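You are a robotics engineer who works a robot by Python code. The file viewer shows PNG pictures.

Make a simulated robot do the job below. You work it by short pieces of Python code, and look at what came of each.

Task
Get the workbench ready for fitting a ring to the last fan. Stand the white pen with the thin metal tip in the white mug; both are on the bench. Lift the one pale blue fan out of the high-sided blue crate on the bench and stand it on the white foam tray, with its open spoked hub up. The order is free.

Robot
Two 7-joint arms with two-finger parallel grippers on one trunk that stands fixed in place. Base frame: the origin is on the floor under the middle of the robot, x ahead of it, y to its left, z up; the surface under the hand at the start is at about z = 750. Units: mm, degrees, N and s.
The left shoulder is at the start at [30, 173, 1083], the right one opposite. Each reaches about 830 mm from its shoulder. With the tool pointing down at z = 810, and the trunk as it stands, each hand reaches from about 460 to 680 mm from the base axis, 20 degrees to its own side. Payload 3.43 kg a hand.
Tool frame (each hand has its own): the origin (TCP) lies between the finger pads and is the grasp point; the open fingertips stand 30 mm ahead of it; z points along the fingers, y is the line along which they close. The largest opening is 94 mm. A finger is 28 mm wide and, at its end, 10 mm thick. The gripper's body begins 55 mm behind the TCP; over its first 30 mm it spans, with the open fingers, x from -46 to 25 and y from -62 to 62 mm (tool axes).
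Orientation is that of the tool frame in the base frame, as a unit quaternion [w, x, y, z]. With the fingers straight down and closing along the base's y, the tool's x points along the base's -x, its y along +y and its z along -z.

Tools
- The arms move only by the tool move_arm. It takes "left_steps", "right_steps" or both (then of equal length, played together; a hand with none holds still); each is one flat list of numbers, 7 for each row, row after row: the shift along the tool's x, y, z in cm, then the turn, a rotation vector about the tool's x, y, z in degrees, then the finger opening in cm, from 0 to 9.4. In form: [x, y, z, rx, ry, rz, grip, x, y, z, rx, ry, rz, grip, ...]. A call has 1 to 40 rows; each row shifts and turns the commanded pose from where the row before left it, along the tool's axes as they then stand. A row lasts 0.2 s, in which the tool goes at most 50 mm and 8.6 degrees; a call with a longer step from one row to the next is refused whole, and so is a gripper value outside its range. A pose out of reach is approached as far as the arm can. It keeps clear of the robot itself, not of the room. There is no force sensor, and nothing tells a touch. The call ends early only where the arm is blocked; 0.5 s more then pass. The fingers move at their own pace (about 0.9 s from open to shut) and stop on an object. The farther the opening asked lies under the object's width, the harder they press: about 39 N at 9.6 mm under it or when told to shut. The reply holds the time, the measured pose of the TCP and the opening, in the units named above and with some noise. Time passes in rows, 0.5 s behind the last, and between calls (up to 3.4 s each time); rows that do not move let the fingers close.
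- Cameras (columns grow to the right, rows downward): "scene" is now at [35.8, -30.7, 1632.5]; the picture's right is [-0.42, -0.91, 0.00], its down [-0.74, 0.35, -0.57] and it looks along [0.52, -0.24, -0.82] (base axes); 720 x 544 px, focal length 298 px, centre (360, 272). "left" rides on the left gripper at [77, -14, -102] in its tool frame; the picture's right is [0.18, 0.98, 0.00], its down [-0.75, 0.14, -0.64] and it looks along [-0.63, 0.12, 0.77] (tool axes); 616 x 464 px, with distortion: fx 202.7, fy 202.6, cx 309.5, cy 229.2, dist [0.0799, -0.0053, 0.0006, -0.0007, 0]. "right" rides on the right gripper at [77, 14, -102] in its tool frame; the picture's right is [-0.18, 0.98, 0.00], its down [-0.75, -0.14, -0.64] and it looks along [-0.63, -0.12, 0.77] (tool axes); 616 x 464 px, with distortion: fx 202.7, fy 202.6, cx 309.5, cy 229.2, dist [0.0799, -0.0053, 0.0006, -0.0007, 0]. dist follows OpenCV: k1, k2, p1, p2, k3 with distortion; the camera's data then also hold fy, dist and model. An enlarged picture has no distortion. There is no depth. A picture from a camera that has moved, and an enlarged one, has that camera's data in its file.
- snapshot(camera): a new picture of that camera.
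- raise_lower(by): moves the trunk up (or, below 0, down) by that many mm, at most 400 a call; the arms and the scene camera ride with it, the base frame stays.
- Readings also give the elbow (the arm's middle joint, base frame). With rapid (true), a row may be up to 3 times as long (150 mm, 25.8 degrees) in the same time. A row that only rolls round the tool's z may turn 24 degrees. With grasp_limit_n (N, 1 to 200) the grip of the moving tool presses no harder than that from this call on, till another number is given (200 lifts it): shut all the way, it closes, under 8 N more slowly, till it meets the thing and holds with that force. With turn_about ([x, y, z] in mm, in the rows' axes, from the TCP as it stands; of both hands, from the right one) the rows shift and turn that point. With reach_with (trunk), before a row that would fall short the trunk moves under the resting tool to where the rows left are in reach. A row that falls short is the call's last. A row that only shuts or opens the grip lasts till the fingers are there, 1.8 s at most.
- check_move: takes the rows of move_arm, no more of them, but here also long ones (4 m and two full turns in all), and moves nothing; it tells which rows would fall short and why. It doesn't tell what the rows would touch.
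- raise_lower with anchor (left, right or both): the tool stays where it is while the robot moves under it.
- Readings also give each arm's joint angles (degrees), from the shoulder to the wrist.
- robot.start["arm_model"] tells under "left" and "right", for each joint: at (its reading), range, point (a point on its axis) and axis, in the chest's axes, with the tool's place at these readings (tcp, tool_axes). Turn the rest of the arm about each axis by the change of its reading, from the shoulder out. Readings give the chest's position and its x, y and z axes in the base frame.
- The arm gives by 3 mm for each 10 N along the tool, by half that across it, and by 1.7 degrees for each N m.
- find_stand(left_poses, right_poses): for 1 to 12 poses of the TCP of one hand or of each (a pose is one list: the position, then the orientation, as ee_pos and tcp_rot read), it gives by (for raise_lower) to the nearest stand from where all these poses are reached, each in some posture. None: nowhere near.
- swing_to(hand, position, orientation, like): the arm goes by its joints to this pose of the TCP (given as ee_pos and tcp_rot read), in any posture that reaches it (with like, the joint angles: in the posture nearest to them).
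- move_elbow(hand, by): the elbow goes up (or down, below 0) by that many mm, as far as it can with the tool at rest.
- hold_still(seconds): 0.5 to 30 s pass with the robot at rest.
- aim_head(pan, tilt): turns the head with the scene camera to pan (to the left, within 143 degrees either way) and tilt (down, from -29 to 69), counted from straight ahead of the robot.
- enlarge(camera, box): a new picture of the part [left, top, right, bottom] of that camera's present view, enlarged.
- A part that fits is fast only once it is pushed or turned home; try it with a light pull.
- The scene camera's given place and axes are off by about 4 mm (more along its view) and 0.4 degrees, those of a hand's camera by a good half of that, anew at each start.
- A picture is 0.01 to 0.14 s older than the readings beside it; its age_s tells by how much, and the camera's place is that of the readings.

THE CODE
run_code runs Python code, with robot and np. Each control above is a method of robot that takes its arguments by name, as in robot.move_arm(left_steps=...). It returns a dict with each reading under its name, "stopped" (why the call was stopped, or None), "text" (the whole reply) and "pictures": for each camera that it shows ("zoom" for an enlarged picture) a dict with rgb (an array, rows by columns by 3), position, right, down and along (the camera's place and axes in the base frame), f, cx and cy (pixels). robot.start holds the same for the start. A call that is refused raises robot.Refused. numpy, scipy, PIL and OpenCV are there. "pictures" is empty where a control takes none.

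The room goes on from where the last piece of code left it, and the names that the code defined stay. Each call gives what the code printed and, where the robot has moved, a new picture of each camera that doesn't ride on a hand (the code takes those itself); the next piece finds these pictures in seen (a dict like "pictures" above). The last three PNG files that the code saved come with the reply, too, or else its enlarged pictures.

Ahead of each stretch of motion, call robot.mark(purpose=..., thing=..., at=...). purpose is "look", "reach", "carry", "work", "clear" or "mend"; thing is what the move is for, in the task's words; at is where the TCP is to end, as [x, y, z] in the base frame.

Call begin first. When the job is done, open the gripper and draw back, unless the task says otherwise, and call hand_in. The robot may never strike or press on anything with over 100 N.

Request:
begin()

```text
The code runs in /workdir/runs/start0.
time_s: 0.0
left_ee_pos: [423.3, -79.9, 1081.0]
left_tcp_rot: [0.0, 0.0, 1.0, 0.0]
left_gripper_width: 94.0
left_joint angles: [-43.0, 38.3, -7.5, 83.9, -12.0, 70.5, 41.9]
left_elbow: [199.4, 111.2, 1352.4]
right_ee_pos: [280.2, -392.4, 1166.0]
right_tcp_rot: [-0.001, 0.0, 1.0, -0.001]
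right_gripper_width: 93.9
right_joint angles: [23.1, -11.0, 0.0, 103.6, -18.7, 79.8, -21.0]
right_elbow: [5.0, -273.7, 1392.9]
trunk travel left (down, up): [-200.0, 210.0]
chest position: [0.3, 0.3, 1082.9]
chest axes: [[1.0, 0.0, 0.0], [0.0, 1.0, 0.0], [0.0, 0.0, 1.0]]
head pan, tilt: [-25.0, 55.2]
at 0 s; pictures: scene
```

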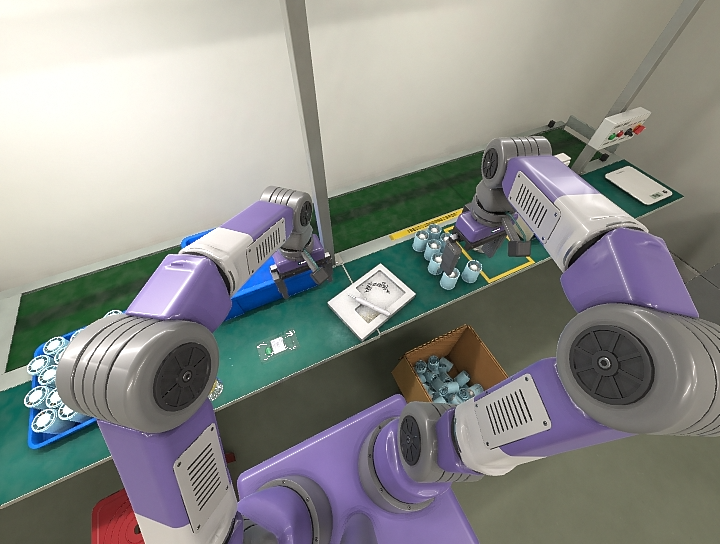

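```python
from PIL import Image
import json
print(robot.start.keys())
print(robot.start['arm_model'])
def save(p,name):
    Image.fromarray(np.asarray(p['rgb']).astype(np.uint8)).save(name)
l=robot.snapshot(camera='left'); r=robot.snapshot(camera='right')
print(l['text']); print({k:v for k,v in l['pictures']['left'].items() if k!='rgb'})
save(l['pictures']['left'],'l.png'); save(r['pictures']['right'],'r.png')
z=robot.enlarge(camera='scene',box=[160,180,460,400]); save(z['pictures']['zoom'],'z.png')
print({k:v for k,v in z['pictures']['zoom'].items() if k!='rgb'})
print({k:v for k,v in robot.start['pictures']['scene'].items() if k!='rgb'})
```

```text
dict_keys(['stopped', 'text', 'time_s', 'left_ee_pos', 'left_tcp_rot', 'left_gripper_width', 'left_joint angles', 'left_elbow', 'right_ee_pos', 'right_tcp_rot', 'right_gripper_width', 'right_joint angles', 'right_elbow', 'trunk travel left (down, up)', 'chest position', 'chest axes', 'head pan, tilt', 'pictures', 'arm_model'])
{'left': {'at': [-43.01, 38.33, -7.54, 83.94, -12.01, 70.54, 41.86], 'range': [[-129.0, 129.0], [-84.0, 118.0], [-147.0, 147.0], [2.0, 147.0], [-164.0, 164.0], [-115.0, 115.0], [-172.0, 172.0]], 'point': [[30.0, 119.2, -148.5], [30.0, 173.4, 0.0], [73.9, 161.0, 85.3], [199.6, 110.1, 269.1], [280.0, 47.9, 270.2], [422.1, -79.4, 202.8], [422.1, -79.4, 132.8]], 'axis': [[0.0, 0.3429, 0.9394], [0.6822, 0.6868, -0.2507], [-0.4535, 0.1284, -0.882], [0.601, 0.7748, -0.1962], [-0.7024, 0.6291, 0.333], [0.6672, 0.7449, 0.0], [-0.0001, 0.0001, 1.0]], 'slides': [False, False, False, False, False, False, False], 'tcp': [422.1, -79.4, -2.2], 'tool_axes': [[-1.0, -0.0001, -0.0001], [-0.0001, 1.0, -0.0001], [0.0001, -0.0001, -1.0]]}, 'right': {'at': [23.06, -11.02, 0.0, 103.6, -18.69, 79.84, -20.96], 'range': [[-129.0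, 129.0], [-84.0, 118.0], [-147.0, 147.0], [2.0, 147.0], [-164.0, 164.0], [-115.0, 115.0], [-172.0, 172.0]], 'point': [[30.0, -119.2, -148.5], [30.0, -173.4, 0.0], [13.0, -199.2, 91.7], [5.4, -274.4, 307.2], [94.4, -320.7, 323.5], [280.4, -392.0, 287.8], [280.4, -392.0, 217.8]], 'axis': [[0.0, 0.3429, -0.9394], [0.3917, 0.8643, 0.3155], [-0.1758, -0.2663, 0.9477], [0.3917, 0.8643, 0.3155], [0.9192, -0.3521, -0.1765], [0.3578, 0.9338, 0.0002], [0.0, 0.0002, -1.0]], 'slides': [False, False, False, False, False, False, False], 'tcp': [280.4, -391.9, 82.8], 'tool_axes': [[-1.0, 0.0, 0.0], [0.0, 1.0, 0.0002], [0.0, 0.0002, -1.0]]}}
taken
{'position': array([ 345.2,  -92.3, 1181.6]), 'right': array([-1.840e-01,  9.829e-01, -9.000e-04]), 'down': array([0.752 , 0.1414, 0.6439]), 'along': array([ 0.633 ,  0.1178, -0.7651]), 'f': 202.7, 'cx': 309.5, 'cy': 229.2, 'fy': 202.6, 'dist': array([ 0.0799, -0.0053,  0.0006, -0.0007,  0.    ]), 'model': 'radial', 'age_s': 0.045}
{'position': array([  35.8,  -30.7, 1632.5]), 'right': array([-0.4232, -0.9061,  0.    ]), 'down': array([-0.744 ,  0.3475, -0.5708]), 'along': array([ 0.5172, -0.2415, -0.8211]), 'f': 715.2, 'cx': 480.0, 'cy': 228.8, 'age_s': 0.038}
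{'position': array([  35.8,  -30.7, 1632.5]), 'right': array([-0.4232, -0.9061,  0.    ]), 'down': array([-0.744 ,  0.3475, -0.5708]), 'along': array([ 0.5172, -0.2415, -0.8211]), 'f': 298.0, 'cx': 360.0, 'cy': 272.0, 'age_s': 0.038}
at 0 s; pictures: l.png, r.png, z.png
```

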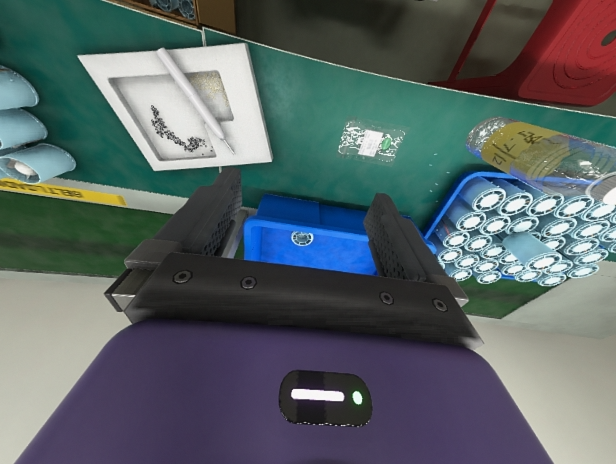

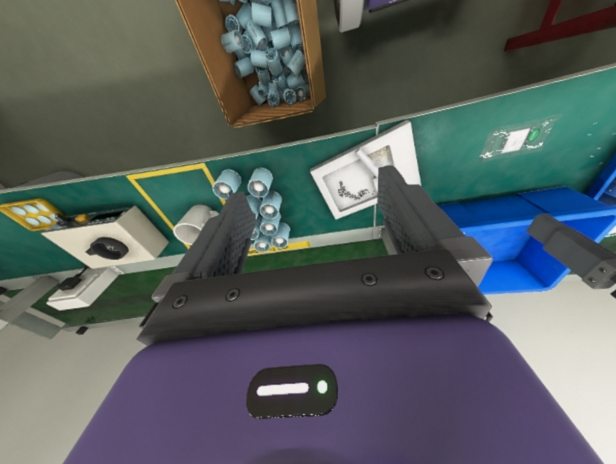

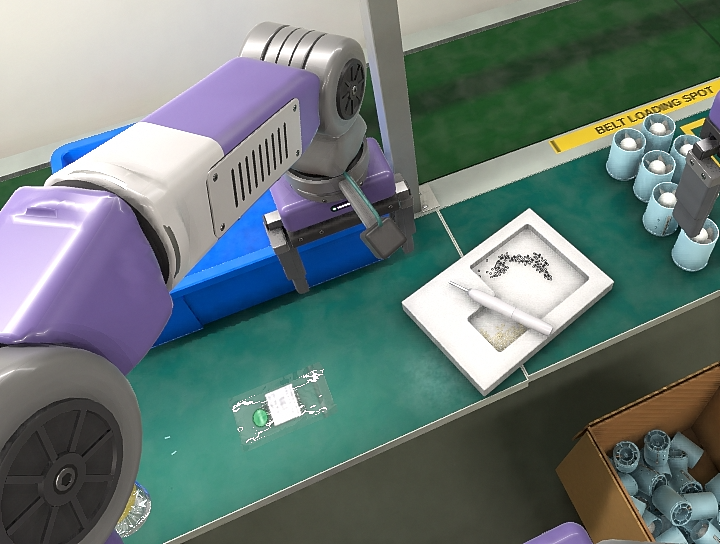

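```python
def zoom(cam,box,name):
    z=robot.enlarge(camera=cam,box=box); p=z['pictures']['zoom']; save(p,name); return p
S0=robot.start['pictures']['scene']; L0=l['pictures']['left']; R0=r['pictures']['right']
zs_tray=zoom('scene',[320,255,430,345],'a.png')
zl_tray=zoom('left',[70,30,280,190],'b.png')
zl_fan=zoom('left',[235,180,385,290],'c.png')
for p in (zs_tray,zl_tray,zl_fan): print({k:v for k,v in p.items() if k!='rgb'},p['rgb'].shape)
```

```text
{'position': array([  35.8,  -30.7, 1632.5]), 'right': array([-0.4232, -0.9061,  0.    ]), 'down': array([-0.744 ,  0.3475, -0.5708]), 'along': array([ 0.5172, -0.2415, -0.8211]), 'f': 1801.3, 'cx': 269.3, 'cy': 102.8, 'age_s': 0.038} (544, 720, 3)
{'position': array([ 345.2,  -92.3, 1181.6]), 'right': array([-1.840e-01,  9.829e-01, -9.000e-04]), 'down': array([0.752 , 0.1414, 0.6439]), 'along': array([ 0.633 ,  0.1178, -0.7651]), 'f': 619.5, 'cx': 685.7, 'cy': 572.3, 'age_s': 0.045} (462, 616, 3)
{'position': array([ 345.2,  -92.3, 1181.6]), 'right': array([-1.840e-01,  9.829e-01, -9.000e-04]), 'down': array([0.752 , 0.1414, 0.6439]), 'along': array([ 0.633 ,  0.1178, -0.7651]), 'f': 841.2, 'cx': 305.6, 'cy': 207.3, 'age_s': 0.045} (462, 616, 3)
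at 0 s; pictures: a.png, b.png, c.png
```

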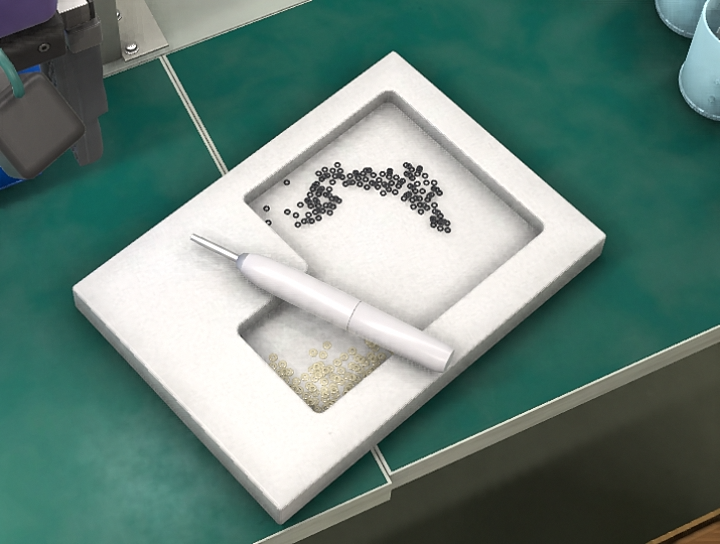

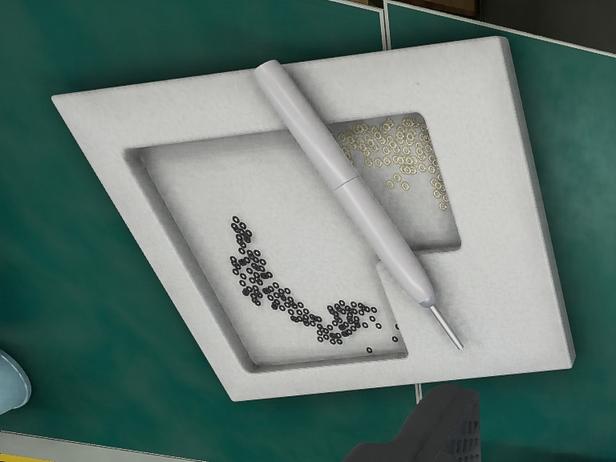

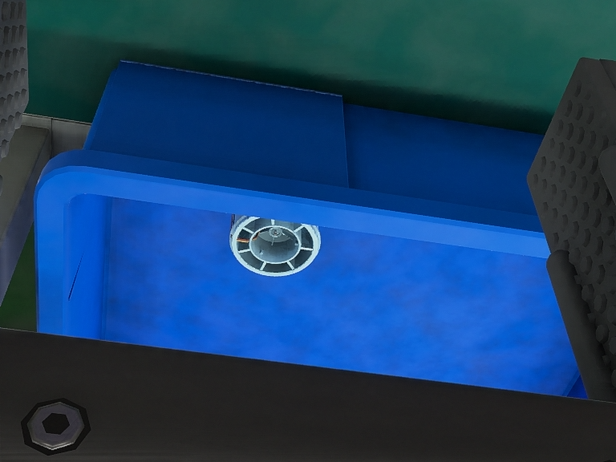

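```python
zr_mug=zoom('right',[130,150,290,270],'a.png')
zr_tray=zoom('right',[300,110,450,230],'b.png')
zs_mug=zoom('scene',[400,140,600,300],'c.png')
for p in (zr_mug,zr_tray,zs_mug): print({k:v for k,v in p.items() if k!='rgb'},p['rgb'].shape)
```

```text
{'position': array([ 203.9, -378.2, 1269.2]), 'right': array([ 1.855e-01,  9.826e-01, -4.000e-04]), 'down': array([ 0.7538, -0.1421,  0.6416]), 'along': array([ 0.6303, -0.1193, -0.7671]), 'f': 787.1, 'cx': 675.3, 'cy': 304.1, 'age_s': 0.049} (462, 616, 3)
{'position': array([ 203.9, -378.2, 1269.2]), 'right': array([ 1.855e-01,  9.826e-01, -4.000e-04]), 'down': array([ 0.7538, -0.1421,  0.6416]), 'along': array([ 0.6303, -0.1193, -0.7671]), 'f': 799.3, 'cx': 58.5, 'cy': 458.6, 'age_s': 0.049} (462, 616, 3)
{'position': array([  35.8,  -30.7, 1632.5]), 'right': array([-0.4232, -0.9061,  0.    ]), 'down': array([-0.744 ,  0.3475, -0.5708]), 'along': array([ 0.5172, -0.2415, -0.8211]), 'f': 1013.2, 'cx': -116.0, 'cy': 448.8, 'age_s': 0.038} (544, 720, 3)
at 0 s; pictures: a.png, b.png, c.png
```

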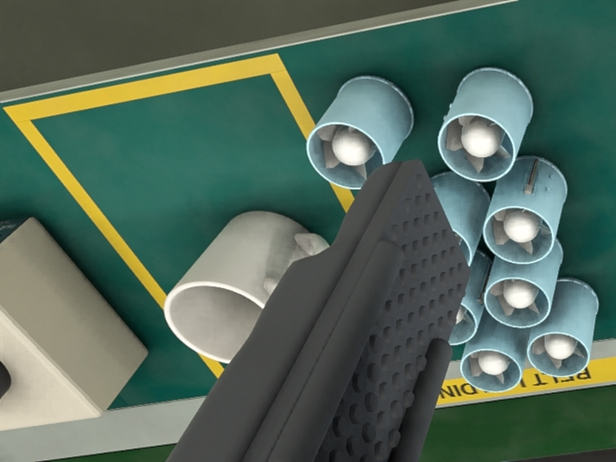

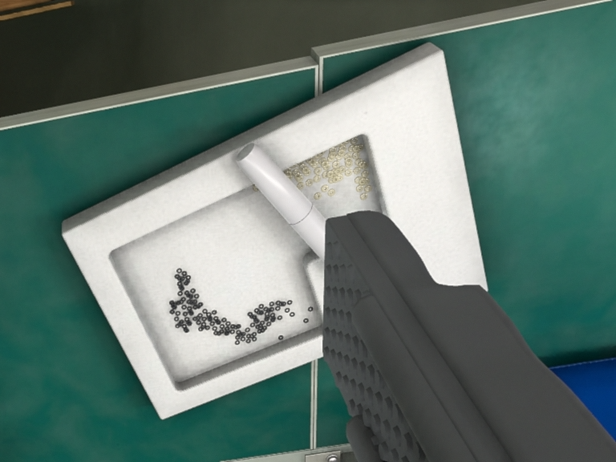

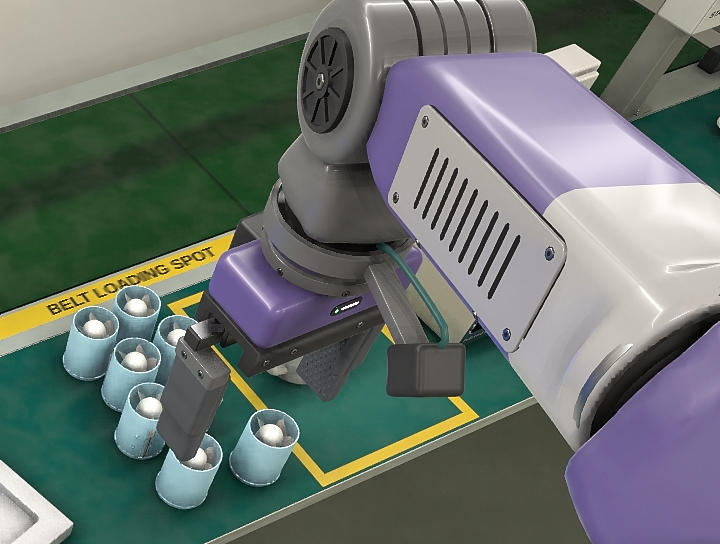

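```python
import cv2
from scipy.spatial.transform import Rotation as Rot
np.set_printoptions(precision=1,suppress=True,linewidth=150)
def ray(p,u,v):
    if 'dist' in p and p.get('dist') is not None:
        K=np.array([[p['f'],0,p['cx']],[0,p.get('fy',p['f']),p['cy']],[0,0,1.]])
        x,y=cv2.undistortPointsIter(np.array([[[u,v]]],float),K,np.array(p['dist'],float),None,None,(3,100,1e-9))[0,0]
    else:
        x=(u-p['cx'])/p['f']; y=(v-p['cy'])/p['f']
    d=x*np.array(p['right'])+y*np.array(p['down'])+np.array(p['along'])
    return np.array(p['position'],float),d/np.linalg.norm(d)
def onz(p,u,v,z):
    o,d=ray(p,u,v); return o+d*(z-o[2])/d[2]
def tri(*obs):
    A=np.zeros((3,3));b=np.zeros(3);rs=[]
    for p,u,v in obs:
        o,d=ray(p,u,v);M=np.eye(3)-np.outer(d,d);A+=M;b+=M@o;rs.append((o,M))
    X=np.linalg.solve(A,b)
    return X,np.array([np.linalg.norm(M@(X-o)) for o,M in rs])
def proj(p,X):
    X=np.atleast_2d(X)-np.array(p['position'])
    c=np.stack([X@np.array(p['right']),X@np.array(p['down']),X@np.array(p['along'])],1)
    if 'dist' in p and p.get('dist') is not None:
        K=np.array([[p['f'],0,p['cx']],[0,p.get('fy',p['f']),p['cy']],[0,0,1.]])
        return cv2.projectPoints(c,np.zeros(3),np.zeros(3),K,np.array(p['dist'],float))[0][:,0]
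    return np.stack([p['cx']+p['f']*c[:,0]/c[:,2],p['cy']+p['f']*c[:,1]/c[:,2]],1)
print('tray corners top')
print(tri((zs_tray,393,51),(zl_tray,232,401),(zr_tray,162,419)))
print(tri((zs_tray,606,235),(zl_tray,52,96),(zr_tray,62,234)))
print(tri((zs_tray,281,512),(zl_tray,501,37),(zr_tray,443,51)))
print(tri((zs_tray,73,288),(zl_tray,571,367)))
print('pen tip',tri((zs_tray,192,236),(zl_tray,462,348)))
print('pen cone',tri((zs_tray,241,260),(zl_tray,430,304)))
print('pen seam',tri((zs_tray,353,315),(zl_tray,346,183),(zr_tray,303,213)))
print('pen end',tri((zs_tray,449,360),(zl_tray,266,64),(zr_tray,245,152)))
print('bench seam front',tri((zs_tray,390,483),(zr_tray,318,62),(zl_tray,385,8)))
print('recess corners')
print(tri((zs_tray,388,90),(zl_tray,249,372),(zr_tray,177,391)))
print(tri((zs_tray,545,226),(zl_tray,122,150),(zr_tray,108,253)))
print(tri((zs_tray,319,414),(zl_tray,423,112),(zr_tray,366,134)))
print(tri((zs_tray,236,328),(zl_tray,462,249)))
print(tri((zs_tray,243,197),(zl_tray,409,358)))
print(tri((zs_tray,308,268),(zl_tray,377,264)))
print('ring floor',tri((zs_tray,287,182),(zl_tray,369,350),(zr_tray,281,338)))
```

```text
tray corners top
(array([ 584.7, -368.2,  773.4]), array([4.4, 2.7, 1.8]))
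(array([ 423.6, -418. ,  768.2]), array([3.4, 1.7, 1.9]))
(array([ 355.2, -184.4,  766.6]), array([4.5, 2.4, 2.9]))
(array([ 548.1, -144.8,  706.6]), array([1.4, 1.4]))
pen tip (array([ 525.1, -212.6,  756.8]), array([2.8, 2.8]))
pen cone (array([ 498.2, -230.8,  759.4]), array([3.1, 3.1]))
pen seam (array([ 432.6, -264.9,  781.3]), array([3.9, 2.6, 1.6]))
pen end (array([ 388.3, -298.9,  777.6]), array([3. , 1.2, 2. ]))
bench seam front (array([ 355. , -248.5,  742. ]), array([5.1, 2.9, 3.4]))
recess corners
(array([ 563.4, -354.2,  768.7]), array([4.3, 2.2, 2.1]))
(array([ 442.3, -389.9,  769.2]), array([3.3, 1.8, 1.6]))
(array([ 394.1, -225.2,  768.8]), array([4. , 2. , 2.4]))
(array([ 465.2, -212.6,  747.9]), array([2.3, 2.3]))
(array([ 539. , -249.9,  754.4]), array([3.4, 3.4]))
(array([ 481.2, -264. ,  753.3]), array([3.3, 3.3]))
ring floor (array([ 535.9, -274.8,  760.6]), array([4.7, 2.6, 2.1]))
at 0 s; pictures: none, as the robot has not moved
```

```python
print(tri((zl_tray,232,401),(zr_tray,162,419)))
print(tri((zl_tray,52,96),(zr_tray,62,234)))
print(tri((zl_tray,501,37),(zr_tray,443,51)))
print('pen seam',tri((zl_tray,346,183),(zr_tray,303,213)))
print('pen end',tri((zl_tray,266,64),(zr_tray,245,152)))
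print('seam',tri((zr_tray,318,62),(zl_tray,385,8)))
print(tri((zl_tray,249,372),(zr_tray,177,391)))
print(tri((zl_tray,122,150),(zr_tray,108,253)))
print(tri((zl_tray,423,112),(zr_tray,366,134)))
print('ring floor',tri((zl_tray,369,350),(zr_tray,281,338)))
for z in (770,):
  for n,(u,v) in dict(c1=(232,401),c2=(52,96),c3=(501,37),c4=(571,367),r1=(249,372),r2=(122,150),r3=(423,112),r4=(462,249),r5=(377,264),r6=(409,358)).items(): print(n,onz(zl_tray,u,v,z))
for n,(u,v) in dict(tip=(462,348),cone=(430,304),seam=(346,183),end=(266,64)).items(): print(n,onz(zl_tray,u,v,780))
for n,(u,v) in dict(tip=(192,236),cone=(241,260),seam=(353,315),end=(449,360)).items(): print(n,onz(zs_tray,u,v,780))
a=zoom('scene',[150,190,360,350],'a.png'); b=zoom('right',[420,160,616,310],'b.png'); c=zoom('left',[280,218,325,252],'c.png')
zs_cr,zr_cr,zl_fan2=a,b,c
```

```text
(array([ 586.5, -369. ,  774.4]), array([0.5, 0.5]))
(array([ 424.6, -417.7,  770.4]), array([0.1, 0.1]))
(array([ 356.7, -184.5,  771.2]), array([0.3, 0.3]))
pen seam (array([ 433.4, -265.3,  784.4]), array([0.6, 0.6]))
pen end (array([ 389.2, -298.7,  780.1]), array([0.3, 0.3]))
seam (array([ 356.6, -248.7,  747.9]), array([0.7, 0.7]))
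(array([ 564.9, -354.9,  770.1]), array([0.1, 0.1]))
(array([ 443.2, -389.9,  771.3]), array([0.1, 0.1]))
(array([ 395.2, -225.3,  772.3]), array([0.1, 0.1]))
ring floor (array([ 537.2, -275.3,  762.8]), array([0.3, 0.3]))
c1 [ 589.7 -372.3  770. ]
c2 [ 424.6 -418.   770. ]
c3 [ 357.1 -185.   770. ]
c4 [ 521. -139.  770.]
r1 [ 565.1 -355.   770. ]
r2 [ 443.7 -390.9  770. ]
r3 [ 395.6 -226.1  770. ]
r4 [ 460.  -208.6  770. ]
r5 [ 478.1 -260.1  770. ]
r6 [ 534.9 -246.6  770. ]
tip [ 517.1 -208.3  780. ]
cone [ 492.7 -226.7  780. ]
seam [ 435.  -267.5  780. ]
end [ 388.9 -298.6  780. ]
tip [ 510.1 -205.4  780. ]
cone [ 485.  -223.5  780. ]
seam [ 429.2 -263.6  780. ]
end [ 384.1 -297.3  780. ]
at 0 s; pictures: a.png, b.png, c.png
```

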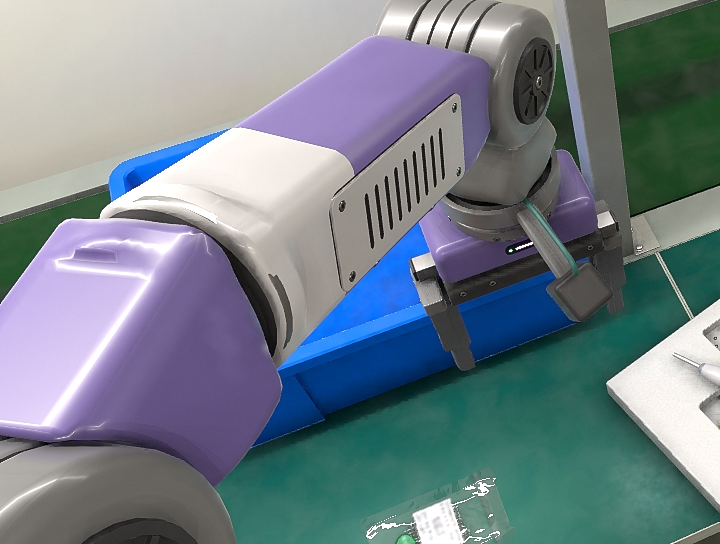

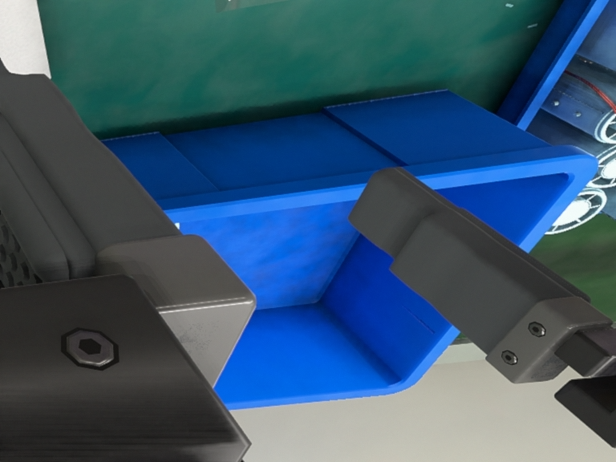

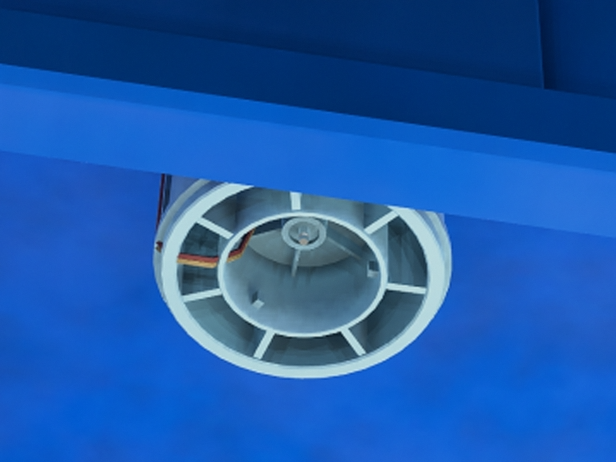

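```python
print('crate base near right',onz(zl_fan,122,61,750),'step',onz(zl_fan,343,96,750), onz(zr_cr,158,133,750), 'step2',onz(zr_cr,325,107,750),'near left',onz(zr_cr,447,91,750))
print('step top',tri((zl_fan,349,187),(zr_cr,218,190)))
for z in (850,870,890,910,930):
    print(z,'L rim near',onz(zl_fan,300,205,z),onz(zl_fan,500,235,z),'R rim near',onz(zr_cr,250,203,z),onz(zr_cr,500,173,z),'corner L',onz(zl_fan,50,175,z),'R nearleft',onz(zr_cr,592,160,z),'farleft',onz(zr_cr,408,388,z),'S farleft',onz(zs_cr,113,176,z))
print('floor far left',onz(zr_cr,318,303,753))
# fan top
for z in (800,810,820,830):
    pts=[onz(zl_fan2,u,v,z) for u,v in [(161,272),(446,280),(305,378)]]
    print(z,pts,np.linalg.norm(pts[0]-pts[1]), onz(zl_fan2,303,274,z))
# small fans
zs2=zoom('scene',[405,215,495,295],'a.png')
print(tri((zs_mug,270,431),(zr_mug,351,146)))
print(tri((zs_mug,197,457),(zr_mug,480,138)))
zr_mug2=zoom('right',[165,195,235,255],'b.png')
zl_bl=zoom('left',[410,110,616,300],'c.png')
```

```text
crate base near right [ 612.2 -152.   750. ] step [611.8 -19.8 750. ] [612.1 -17.  750. ] step2 [610.4 127.1 750. ] near left [612.7 228.7 750. ]
step top (array([604.1, -21.6, 847.5]), array([0.1, 0.1]))
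850 L rim near [618.6 -44.4 850. ] [619.4  63.5 850. ] R rim near [621.4   6.9 850. ] [625.  193.9 850. ] corner L [ 622.4 -170.5  850. ] R nearleft [624.1 258.  850. ] farleft [936.1 267.8 850. ] S farleft [902.2 239.4 850. ]
870 L rim near [602.1 -47.2 870. ] [602.8  54.1 870. ] R rim near [601.5 -11.5 870. ] [605.  166.6 870. ] corner L [ 605.7 -165.8  870. ] R nearleft [604.1 227.7 870. ] farleft [901.2 237.  870. ] S farleft [880.  232.5 870. ]
890 L rim near [585.6 -50.1 890. ] [586.3  44.7 890. ] R rim near [581.6 -29.9 890. ] [584.9 139.4 890. ] corner L [ 589.  -161.1  890. ] R nearleft [584.  197.3 890. ] farleft [866.2 206.2 890. ] S farleft [857.9 225.6 890. ]
910 L rim near [569.1 -53.  910. ] [569.8  35.3 910. ] R rim near [561.7 -48.2 910. ] [564.8 112.1 910. ] corner L [ 572.2 -156.4  910. ] R nearleft [564. 167. 910.] farleft [831.3 175.4 910. ] S farleft [835.7 218.7 910. ]
930 L rim near [552.6 -55.9 930. ] [553.2  25.9 930. ] R rim near [541.7 -66.6 930. ] [544.7  84.8 930. ] corner L [ 555.5 -151.7  930. ] R nearleft [543.9 136.6 930. ] farleft [796.4 144.5 930. ] S farleft [813.6 211.8 930. ]
floor far left [897.5 227.8 753. ]
800 [array([698.2, -72.7, 800. ]), array([690.3, -19.7, 800. ]), array([720.8, -41.6, 800. ])] 53.605029477587564 [693.8 -46.4 800. ]
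810 [array([689. , -73.2, 810. ]), array([681.3, -21.6, 810. ]), array([711. , -42.9, 810. ])] 52.200285518531295 [684.7 -47.6 810. ]
820 [array([679.7, -73.8, 820. ]), array([672.2, -23.5, 820. ]), array([701.1, -44.3, 820. ])] 50.79554155947501 [675.5 -48.8 820. ]
830 [array([670.5, -74.3, 830. ]), array([663.2, -25.4, 830. ]), array([691.3, -45.6, 830. ])] 49.39079760041874 [666.4 -50.  830. ]
(array([ 411.1, -633.4,  807.9]), array([0.1, 0.1]))
(array([ 416. , -546. ,  813.2]), array([2.5, 2.5]))
at 0 s; pictures: a.png, b.png, c.png
```

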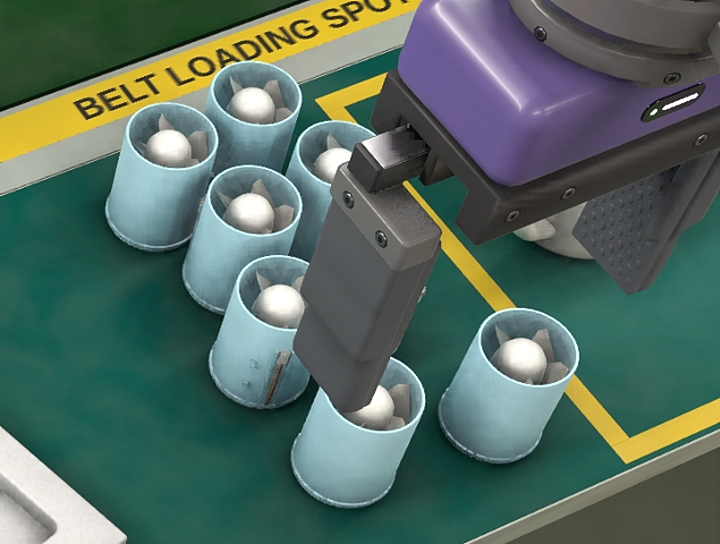

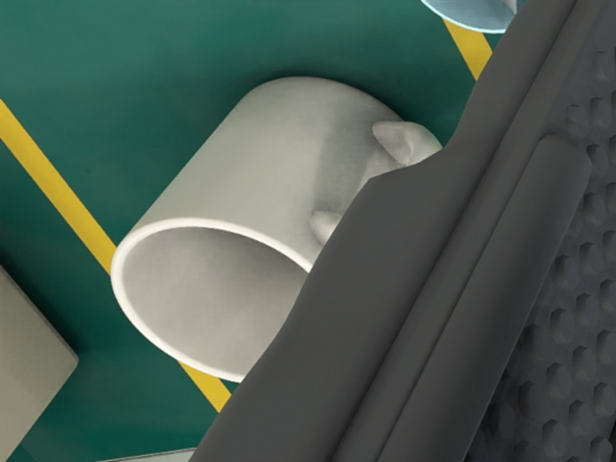

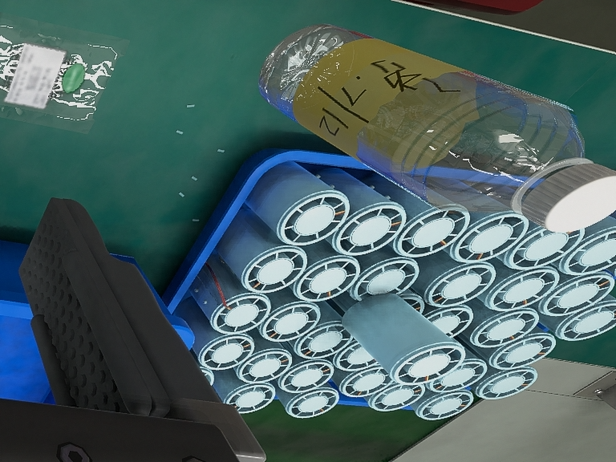

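```python
from scipy.optimize import least_squares
def fitc(P):
    P=np.array(P)[:,:2];A=np.c_[2*P,np.ones(len(P))];s=np.linalg.lstsq(A,(P**2).sum(1),rcond=None)[0]
    r=np.sqrt(s[2]+s[0]**2+s[1]**2);return s[:2],r,np.abs(np.linalg.norm(P-s[:2],axis=1)-r).max()
rim=[(111,272),(118,247),(140,228),(190,217),(240,225),(280,243),(310,262),(122,308),(150,343),(195,370),(240,382)]
base=[(250,92),(270,81),(300,76),(340,83),(375,100),(400,118)]
print('base',fitc([onz(zr_mug2,u,v,752) for u,v in base]))
for z in (825,835,845,855,865): print(z,fitc([onz(zr_mug2,u,v,z) for u,v in rim]))
print('mug base in scene',[onz(zs2,u,v,750) for u,v in [(530,243),(555,255),(585,260)]])
# small fan dims
print('fan base',fitc([onz(zs2,u,v,750) for u,v in [(439,420),(452,448),(490,464),(525,455),(542,432)]]))
for z in (805,815,825): print(z,fitc([onz(zs2,u,v,z) for u,v in [(479,348),(495,318),(527,308),(562,322),(579,356),(560,386),(530,392),(495,380)]]))
zs_post=zoom('scene',[290,190,380,280],'a.png')
zr_box=zoom('right',[0,150,230,330],'b.png')
zs_r=zoom('scene',[480,80,700,260],'c.png')
```

```text
base (array([ 512.4, -767.5]), np.float64(37.402178915382066), np.float64(0.4038298680926147))
825 (array([ 526.4, -784.7]), np.float64(42.14442968741079), np.float64(0.6948430842870081))
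835 (array([ 519.2, -775.5]), np.float64(41.195658195109566), np.float64(0.6792005114868189))
845 (array([ 511.9, -766.4]), np.float64(40.246886702817015), np.float64(0.663557938682132))
855 (array([ 504.7, -757.2]), np.float64(39.29811521052934), np.float64(0.6479153658682364))
865 (array([ 497.4, -748.1]), np.float64(38.349343718255994), np.float64(0.6322727930374867))
mug base in scene [array([ 496. , -727.3,  750. ]), array([ 483.2, -734.5,  750. ]), array([ 473.3, -747.4,  750. ])]
fan base (array([ 407.5, -632.7]), np.float64(26.52647219955536), np.float64(1.2613868778829165))
805 (array([ 411.5, -640.2]), np.float64(25.814346354916324), np.float64(2.0331913564371717))
815 (array([ 406.9, -632.9]), np.float64(25.502390507738955), np.float64(2.0086210681303953))
825 (array([ 402.4, -625.5]), np.float64(25.19043466054644), np.float64(1.9840507798396096))
at 0 s; pictures: a.png, b.png, c.png
```

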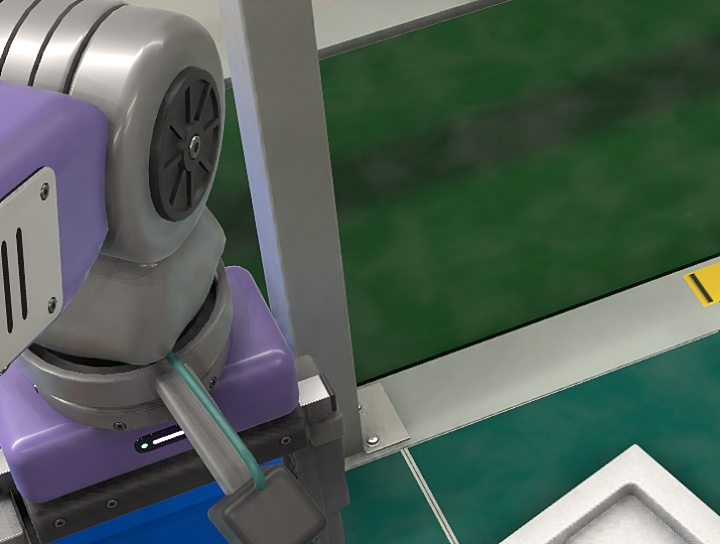

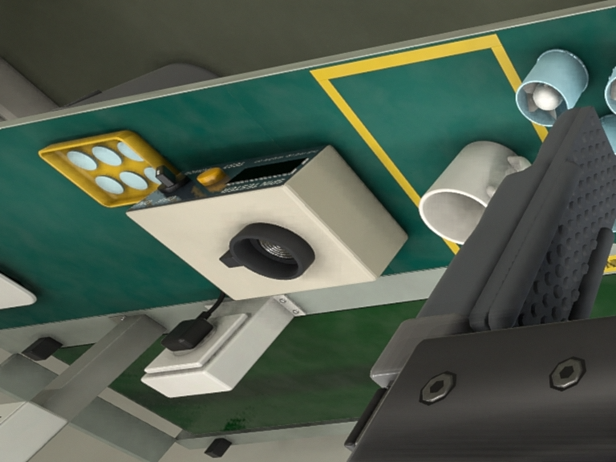

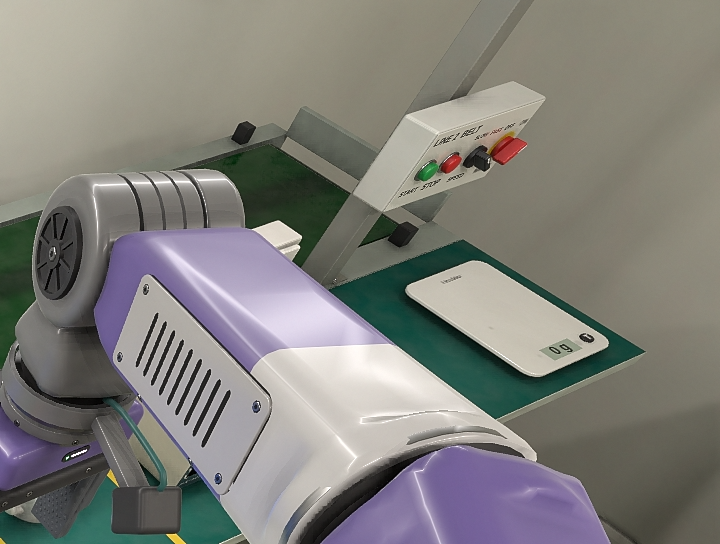

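```python
AM=robot.start['arm_model']
def Rq(q): return Rot.from_quat([q[1],q[2],q[3],q[0]]).as_matrix()
def qR(R):
    q=Rot.from_matrix(R).as_quat(); return [q[3],q[0],q[1],q[2]]
def Rz(a): return Rot.from_euler('z',a,degrees=True).as_matrix()
def Ry(a): return Rot.from_euler('y',a,degrees=True).as_matrix()
def Rx(a): return Rot.from_euler('x',a,degrees=True).as_matrix()
R_DOWN=np.diag([-1.,1,-1])
def ori(yaw,tilt): return Rz(yaw)@Ry(-tilt)@R_DOWN   # tilt>0: fingers point forward
def fk(h,q,chest=np.array([0,0,1083.])):
    m=AM[h];R=np.eye(3);t=np.zeros(3);pts=[]
    for i in range(7):
        a=np.array(m['axis'][i]);a=a/np.linalg.norm(a);p=np.array(m['point'][i])
        pts.append(R@p+t+chest)
        Ri=Rot.from_rotvec(a*np.radians(q[i]-m['at'][i])).as_matrix()
        t=R@(p-Ri@p)+t;R=R@Ri
    return R@np.array(m['tcp'])+t+chest,R@np.array(m['tool_axes']).T,np.array(pts)
def ik(h,p,R,q0,chest=np.array([0,0,1083.]),w=0.02):
    rg=np.array(AM[h]['range']);q0=np.clip(q0,rg[:,0]+.1,rg[:,1]-.1)
    def f(q):
        pp,RR,_=fk(h,q,chest);return np.r_[pp-p,Rot.from_matrix(RR.T@R).as_rotvec()*300,w*(q-q0)]
    s=least_squares(f,q0,bounds=(rg[:,0],rg[:,1]));return s.x,np.linalg.norm(s.fun[:6])
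st=robot.start
def pose(h,s=None):
    s=s or st; return np.array(s[h+'_ee_pos'],float),Rq(s[h+'_tcp_rot'])
def rows_from(p,R,poses):
    out=[]
    for p1,R1,g in poses:
        out+=list(R.T@(np.array(p1)-p)/10)+list(np.degrees(Rot.from_matrix(R.T@R1).as_rotvec()))+[g/10];p,R=np.array(p1),R1
    return [float(x) for x in out]
q=np.array(AM['right']['at'],float)
print([ (a,round(np.linalg.norm(fk('right',np.r_[q[:3],a,q[4:]])[2][5]-[30,-173.4,1083]),1)) for a in (2,10,15,20,25,30,40)])
for h in ('left','right'):
  for th in (10,14,18,22,26):
    p,R=pose(h)
    c=robot.check_move(**{h+'_steps':rows_from(p,R,[([672,-48,818],ori(0,th),75)])})
    print(h,th,c['text'])
```

```text
[(2, np.float64(621.1)), (10, np.float64(623.8)), (15, np.float64(623.9)), (20, np.float64(622.9)), (25, np.float64(620.7)), (30, np.float64(617.3)), (40, np.float64(606.9))]
left 10 left hand would fall short: row 1 (row 1: the arm is stretched; short by 38.0 mm and 1.0 degrees; no clear posture reaches the last pose from here; it does with the tool turned by [0.0, -30.0, 0.0] degrees about the base axes; with reach_with the robot looks for a place from which the rows are in reach)
left 14 left hand would fall short: row 1 (row 1: the arm is stretched; short by 18.0 mm and 1.0 degrees; no clear posture reaches the last pose from here; it does with the tool turned by [0.0, -30.0, 0.0] degrees about the base axes; with reach_with the robot looks for a place from which the rows are in reach)
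left 18 every row is in reach
left 22 every row is in reach
left 26 every row is in reach
right 10 right hand would fall short: row 1 (row 1: the arm would meet the other arm; short by 48.0 mm and 1.0 degrees; no clear posture reaches the last pose from here; it does with the tool turned by [21.0, -21.0, 4.0] degrees about the base axes; with reach_with the robot looks for a place from which the rows are in reach)
right 14 right hand would fall short: row 1 (row 1: the arm would meet the other arm; short by 36.0 mm and 1.0 degrees; no clear posture reaches the last pose from here; it does with the tool turned by [10.0, -11.0, 3.0] degrees about the base axes; with reach_with the robot looks for a place from which the rows are in reach)
right 18 right hand would fall short: row 1 (row 1: the arm would meet the other arm; short by 36.0 mm and 1.0 degrees; the last pose is in reach with the trunk moved by 100.0 mm; with reach_with the robot looks for a place from which the rows are in reach)
right 22 right hand would fall short: row 1 (row 1: the arm would meet the other arm; short by 35.0 mm and 1.0 degrees; the last pose is in reach with the trunk moved by 100.0 mm; with reach_with the robot looks for a place from which the rows are in reach)
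right 26 right hand would fall short: row 1 (row 1: the arm would meet the other arm; short by 45.0 mm and 2.0 degrees; the last pose is in reach with the trunk moved by 150.0 mm; with reach_with the robot looks for a place from which the rows are in reach)
at 0 s; pictures: scene
```

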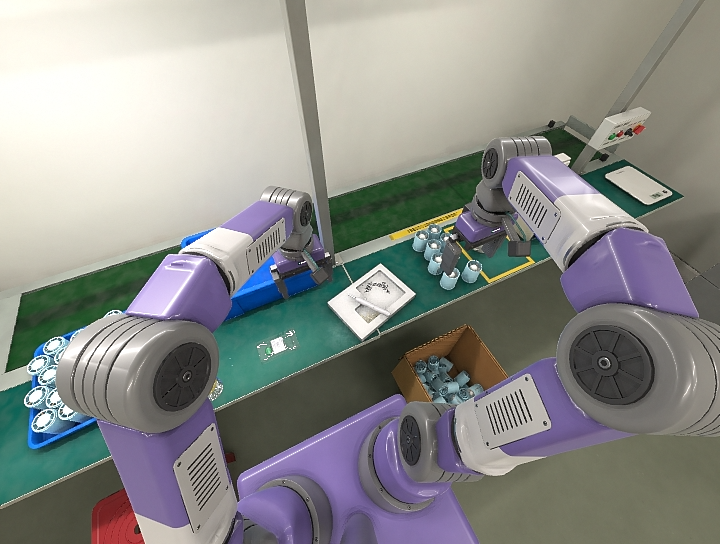

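```python
from scipy.spatial.transform import Slerp, RotationSpline
from scipy.interpolate import CubicSpline, PchipInterpolator
def mugpose(M,yaw,lean,off,ztip,Lg,ahead):
    u=np.array([np.cos(np.radians(yaw)),np.sin(np.radians(yaw)),0]);Z=np.array([0,0,1.]);a=np.radians(lean)
    x=np.sin(a)*u+np.cos(a)*Z; z=np.cos(a)*u-np.sin(a)*Z
    R=np.c_[x,np.cross(z,x),z]; tip=np.array([M[0],M[1],ztip])+off*u
    return tip+Lg*x-ahead*z,R
E=np.array([389,-298.6,779]);dp=np.array([0.817,0.576,0]);pyaw=35.2
G=E+42*dp+[0,0,23.5];RG=ori(pyaw,0)
p,R=pose('right')
for yaw in (-35,-50,-65):
  for lean in (20,28):
    pm,Rm=mugpose([512,-767],yaw,lean,-22,761,115,23.5)
    pa,Ra=mugpose([512,-767],yaw,lean,0,875,115,23.5)
    way=[(G+[0,0,70],RG,36),(G,RG,36),(G+[0,0,120],RG,0),(pa,Ra,0),(pm,Rm,0)]
    c=robot.check_move(right_steps=rows_from(p,R,way));print(yaw,lean,pm,c['text'])
    q=np.array(st['right_joint angles']);pp,RR=p,R
    for p1,R1,g in way:
        sl=Slerp([0,1],Rot.from_matrix([RR,R1]))
        for t in np.linspace(0,1,9)[1:]: q,e=ik('right',pp+(p1-pp)*t,sl(t).as_matrix(),q)
        pp,RR=p1,R1;print('   ',q,round(e,1),fk('right',q)[2][3])
print('handle',onz(zr_mug2,325,225,828),onz(zr_mug2,395,140,775))
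```

```text
-35 20 [ 508.1 -764.3  877.1] every row is in reach
    [ 15.4  32.8   1.9 112.  -36.6  36.  -18.9] 0.0 [ 227.3 -309.6 1301.4]
    [ 15.   42.7  -2.6 110.3 -41.2  27.  -15. ] 0.0 [ 266.  -307.4 1260.5]
    [ 15.1  26.4   4.5 111.4 -32.8  43.1 -21.9] 0.0 [ 199.9 -307.3 1324.6]
    [  68.5   57.7   39.1   46.1 -164.    -3.   -65.1] 0.0 [ 156.1 -467.7 1134.3]
    [  78.5   75.5   64.5   49.3 -164.     4.4  -94. ] 0.0 [ 124.2 -480.9 1041.1]
-35 28 [ 521.2 -773.4  873.6] right hand would fall short: row 4, 5 (row 4: joint 7 at its end (1 is at the shoulder); short by 16.0 mm and 4.0 degrees; another posture of the arm reaches the last pose; with reach_with the robot looks for a place from which the rows are in reach)
    [ 15.4  32.8   1.9 112.  -36.6  36.  -18.9] 0.0 [ 227.3 -309.6 1301.4]
    [ 15.   42.7  -2.6 110.3 -41.2  27.  -15. ] 0.0 [ 266.  -307.4 1260.5]
    [ 15.1  26.4   4.5 111.4 -32.8  43.1 -21.9] 0.0 [ 199.9 -307.3 1324.6]
    [  47.8   67.   -36.4   17.1 -112.3  -29.5  -52.1] 0.2 [ 221.  -435.3 1093.5]
    [ 51.8  68.2 -14.3  34.  -91.8 -18.5 -95.9] 0.0 [ 216.1 -439.  1079.6]
-50 20 [ 508.9 -763.4  877.1] every row is in reach
    [ 15.4  32.8   1.9 112.  -36.6  36.  -18.9] 0.0 [ 227.3 -309.6 1301.4]
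    [ 15.   42.7  -2.6 110.3 -41.2  27.  -15. ] 0.0 [ 266.  -307.4 1260.5]
    [ 15.1  26.4   4.5 111.4 -32.8  43.1 -21.9] 0.0 [ 199.9 -307.3 1324.6]
    [  53.3   52.1    8.    51.3 -153.    10.5  -45.3] 0.0 [ 198.8 -437.  1167.8]
    [  77.6   80.1   75.5   54.2 -164.    27.2  -99.7] 3.2 [ 132.1 -475.2 1022.5]
-50 28 [ 519.2 -775.6  873.6] every row is in reach
    [ 15.4  32.8   1.9 112.  -36.6  36.  -18.9] 0.0 [ 227.3 -309.6 1301.4]
    [ 15.   42.7  -2.6 110.3 -41.2  27.  -15. ] 0.0 [ 266.  -307.4 1260.5]
    [ 15.1  26.4   4.5 111.4 -32.8  43.1 -21.9] 0.0 [ 199.9 -307.3 1324.6]
    [  56.2   61.2   26.9   30.6  -64.5   17.4 -150.8] 0.1 [ 209.1 -441.1 1121. ]
    [  42.    67.8  -30.3   41.1  -48.2   -7.4 -117.7] 0.0 [ 248.4 -412.8 1095.3]
-65 20 [ 510.  -762.7  877.1] every row is in reach
    [ 15.4  32.8   1.9 112.  -36.6  36.  -18.9] 0.0 [ 227.3 -309.6 1301.4]
    [ 15.   42.7  -2.6 110.3 -41.2  27.  -15. ] 0.0 [ 266.  -307.4 1260.5]
    [ 15.1  26.4   4.5 111.4 -32.8  43.1 -21.9] 0.0 [ 199.9 -307.3 1324.6]
    [  37.1   56.2  -21.7   47.3 -105.8   16.2  -62.8] 0.0 [ 250.2 -397.7 1162.9]
    [  41.1   65.1  -15.8   50.6 -134.8   25.2  -35.1] 0.0 [ 254.7 -405.7 1109.5]
-65 28 [ 516.8 -777.2  873.6] every row is in reach
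    [ 15.4  32.8   1.9 112.  -36.6  36.  -18.9] 0.0 [ 227.3 -309.6 1301.4]
    [ 15.   42.7  -2.6 110.3 -41.2  27.  -15. ] 0.0 [ 266.  -307.4 1260.5]
    [ 15.1  26.4   4.5 111.4 -32.8  43.1 -21.9] 0.0 [ 199.9 -307.3 1324.6]
    [  46.9   64.9    6.2   21.7  -65.8   26.5 -127. ] 0.1 [ 242.3 -417.6 1105.4]
    [ 42.4  69.5 -18.6  35.7 -86.2  14.6 -81.5] 0.0 [ 254.2 -407.7 1083.9]
handle [ 495.2 -728.2  828. ] [ 496.9 -722.6  775. ]
at 0 s; pictures: scene
```

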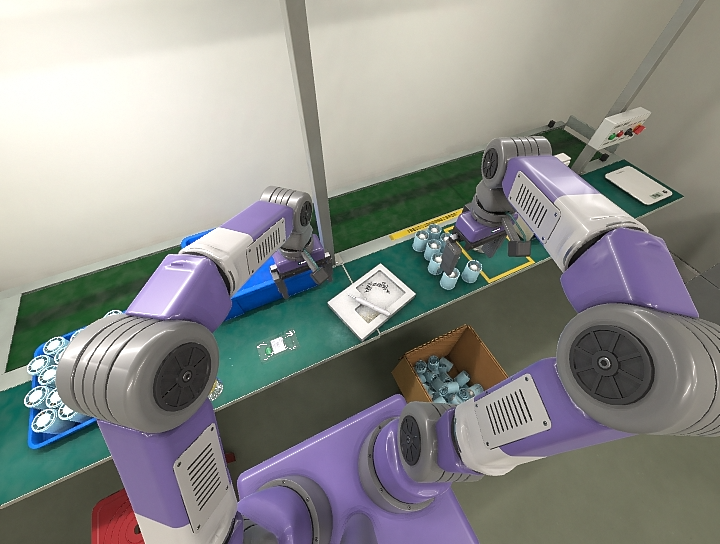

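```python
def path(p0,R0,g0,way,v=40,w=7.5,ramp=2.0):
    P=np.array([p0]+[np.array(x[0],float) for x in way]);Rs=Rot.from_matrix([R0]+[x[1] for x in way]);Gs=[g0]+[x[2] for x in way]
    d=[max(np.linalg.norm(P[i+1]-P[i])/v,np.degrees((Rs[i].inv()*Rs[i+1]).magnitude())/w,1e-3) for i in range(len(way))]
    k=np.r_[0,np.cumsum(d)];s=np.linspace(0,k[-1],600)
    fp=PchipInterpolator(k,P) if len(way)>1 else (lambda t:P[0]+np.outer(np.atleast_1d(t)/k[-1],P[1]-P[0]))
    rv=(Rs*Rs[0].inv()).as_rotvec()
    fv=PchipInterpolator(k,rv); fr=lambda t:Rot.from_rotvec(fv(t))*Rs[0]
    pp=fp(s);rr=fr(s)
    ds=np.maximum(np.linalg.norm(np.diff(pp,axis=0),axis=1)/v,np.degrees((rr[:-1].inv()*rr[1:]).magnitude())/w)
    c=np.r_[0,np.cumsum(ds)];L=c[-1];n=int(np.ceil(L+ramp));a=min(ramp,n/2);t=np.arange(1,n+1.)
    f=np.where(t<a,t**2/(2*a),np.where(t>n-a,(n-a)-(n-t)**2/(2*a),t-a/2))/(n-a)
    ss=np.interp(f*L,c,s)
    return [(a_,b_,float(g_)) for a_,b_,g_ in zip(fp(ss),fr(ss).as_matrix(),np.interp(ss,k,Gs))]
grip={'left':94.,'right':94.}
def show(h):
    p,R=pose(h);print(h,p,'z',np.round(R[:,2]*100,1),'x',np.round(R[:,0]*100,1),'w',st[h+'_gripper_width'],'q',st[h+'_joint angles'],'elbow',st[h+'_elbow'],'chest',st['chest position'],'stopped',st['stopped'],'t',st['time_s'])
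def plan(h,way,extra=(),**k):
    p,R=pose(h);ps=path(p,R,grip[h],way,**k)
    ps+=[(ps[-1][0],ps[-1][1],g) for g in extra]
    return ps,rows_from(p,R,ps)
def go(h,way,extra=(),kw={},**k):
    global st
    ps,rows=plan(h,way,extra,**k)
    c=robot.check_move(**{h+'_steps':rows})
    if 'every row is in reach' not in c['text']: print('NOT MOVED',c['text']);return
    st=robot.move_arm(**{h+'_steps':rows},**kw);grip[h]=ps[-1][2];print(len(ps),'rows; err',pose(h)[0]-ps[-1][0]);show(h)
PRE=G+[0,0,60]
robot.mark(purpose='reach',thing='white pen',at=[float(x) for x in G])
go('right',[(G+[-12,-10,150],ori(pyaw-4,0),44),(PRE,RG,38)])
R1=robot.snapshot(camera='right')['pictures']['right'];save(R1,'a.png')
zr1=zoom('right',[220,100,380,260],'b.png')
zs_m=zoom('scene',[450,195,520,265],'c.png')
```

```text
12 rows; err [1.7 2.5 1.2]
right [ 425.  -271.9  863.7] z [   0.3   -0.1 -100. ] x [-81.9 -57.4  -0.1] w 43.0 q [14.7, 34.1, 1.1, 111.7, -36.9, 34.8, -18.1] elbow [234.9, -309.3, 1296.0] chest [0.3, 0.3, 1082.9] stopped None t 3.1
at 3 s; pictures: scene, a.png, b.png, c.png
```

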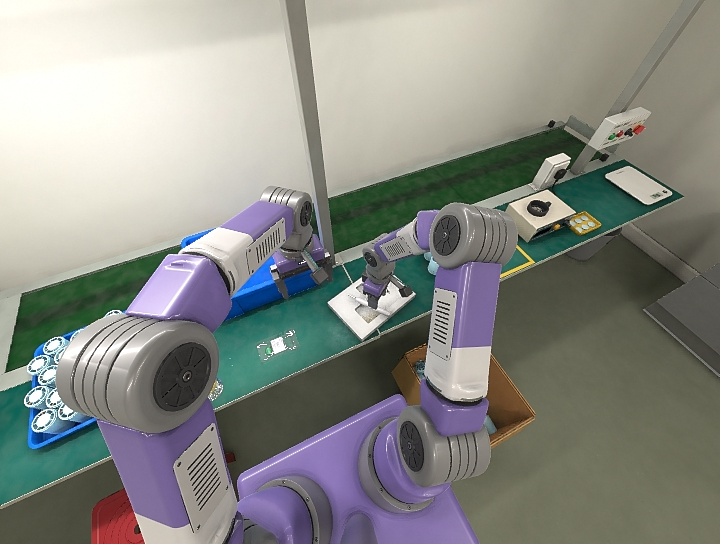

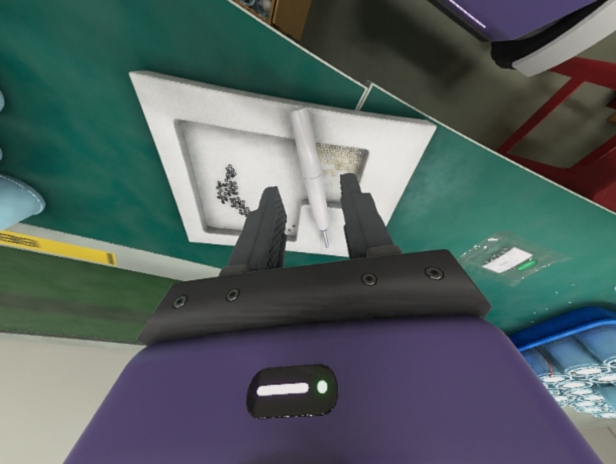

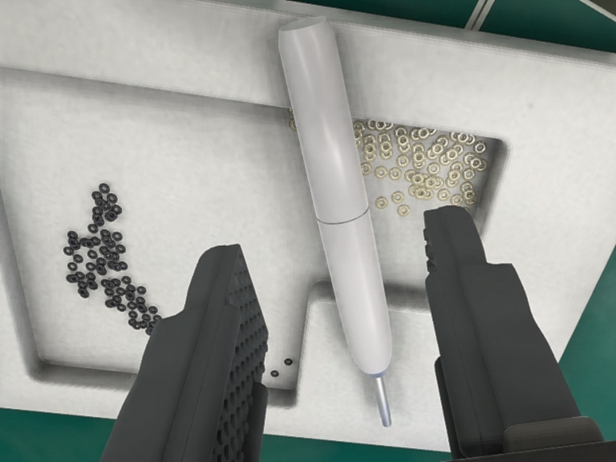

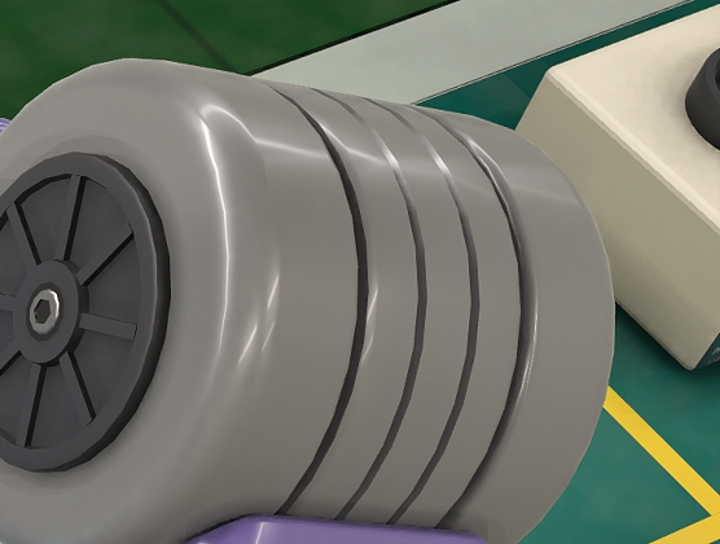

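```python
print(zr1['position'],zr1['f'],R1['age_s'])
print('tip',tri((zl_tray,462,348),(zr1,387,426)))
print('cone',tri((zl_tray,430,304),(zr1,377,373)))
print('seam',tri((zl_tray,346,183),(zr1,343,223),(zr_tray,303,213)))
print('ring',tri((zl_tray,369,350),(zr1,275,373),(zr_tray,281,338)))
print('r3',tri((zl_tray,423,112),(zr1,506,139),(zr_tray,366,134)))
print('r1',tri((zl_tray,249,372),(zr1,30,378),(zr_tray,177,391)))
print('c2',tri((L0,77.5,55),(R1,129,72),(zr_tray,62,234)))
# pen silhouette edges
def plane(p,a,b):
    o,d1=ray(p,*a);_,d2=ray(p,*b);n=np.cross(d1,d2);return o,n/np.linalg.norm(n)
for z in (776,779,782):
    print(z,[ (onz(zr1,*a,z)+onz(zr1,*b,z))/2 for a,b in [((279,35),(334,28)),((292,110),(349,105)),((316,216),(369,208)),((342,325),(387,320))]], np.linalg.norm(onz(zr1,316,216,z)-onz(zr1,369,208,z)))
    print('  L',[ (onz(zl_tray,*a,z)+onz(zl_tray,*b,z))/2 for a,b in [((255,69),(278,61)),((334,190),(359,176))]])
p,R=pose('right')
for y in (-19,19,-21.5,21.5): print(y,proj(zr1,p+R@[14,y,30]),proj(zr1,p+R@[-14,y,30]))
z2=zoom('right',[220,100,380,260],'a.png')
z3=zoom('left',[70,30,280,190],'b.png')
print(z2['position'])
```

```text
[ 355.1 -304.5  966.4] 598.8 0.042
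tip (array([ 515.5, -207.3,  782.4]), array([0.6, 0.6]))
cone (array([ 490.7, -225.2,  782.6]), array([1., 1.]))
seam (array([ 433.9, -265.4,  784.8]), array([0. , 1.2, 1.2]))
ring (array([ 529.3, -268.8,  768.3]), array([ 6. , 13.7,  8.5]))
r3 (array([ 394.8, -225.8,  770.7]), array([0.8, 1.9, 1.3]))
r1 (array([ 565.1, -355.1,  769.4]), array([0.3, 0.5, 0.3]))
c2 (array([ 424.1, -417.7,  770.5]), array([0.1, 0.5, 0.5]))
776 [array([ 390.6, -297.6,  776. ]), array([ 407.6, -285.8,  776. ]), array([ 435.5, -265.5,  776. ]), array([ 473.5, -238.3,  776. ])] 18.202067294385767
  L [array([ 389.7, -300.5,  776. ]), array([ 435.8, -269. ,  776. ])]
779 [array([ 390. , -297.7,  779. ]), array([ 406.8, -286.1,  779. ]), array([ 434.2, -266.1,  779. ]), array([ 471.6, -239.4,  779. ])] 17.91527001558767
  L [array([ 389.4, -299. ,  779. ]), array([ 435.2, -267.7,  779. ])]
782 [array([ 389.5, -297.8,  782. ]), array([ 406. , -286.4,  782. ]), array([ 433. , -266.7,  782. ]), array([ 469.8, -240.4,  782. ])] 17.6284727367896
  L [array([ 389. , -297.4,  782. ]), array([ 434.5, -266.4,  782. ])]
-19 [[250.5 229.9]] [[278.5 323.1]]
19 [[407.4 202.6]] [[418.7 301.6]]
-21.5 [[240.5 231.6]] [[269.6 324.5]]
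21.5 [[418.1 200.8]] [[428.2 300.1]]
[ 355.1 -304.5  966.4]
at 3 s; pictures: a.png, b.png
```

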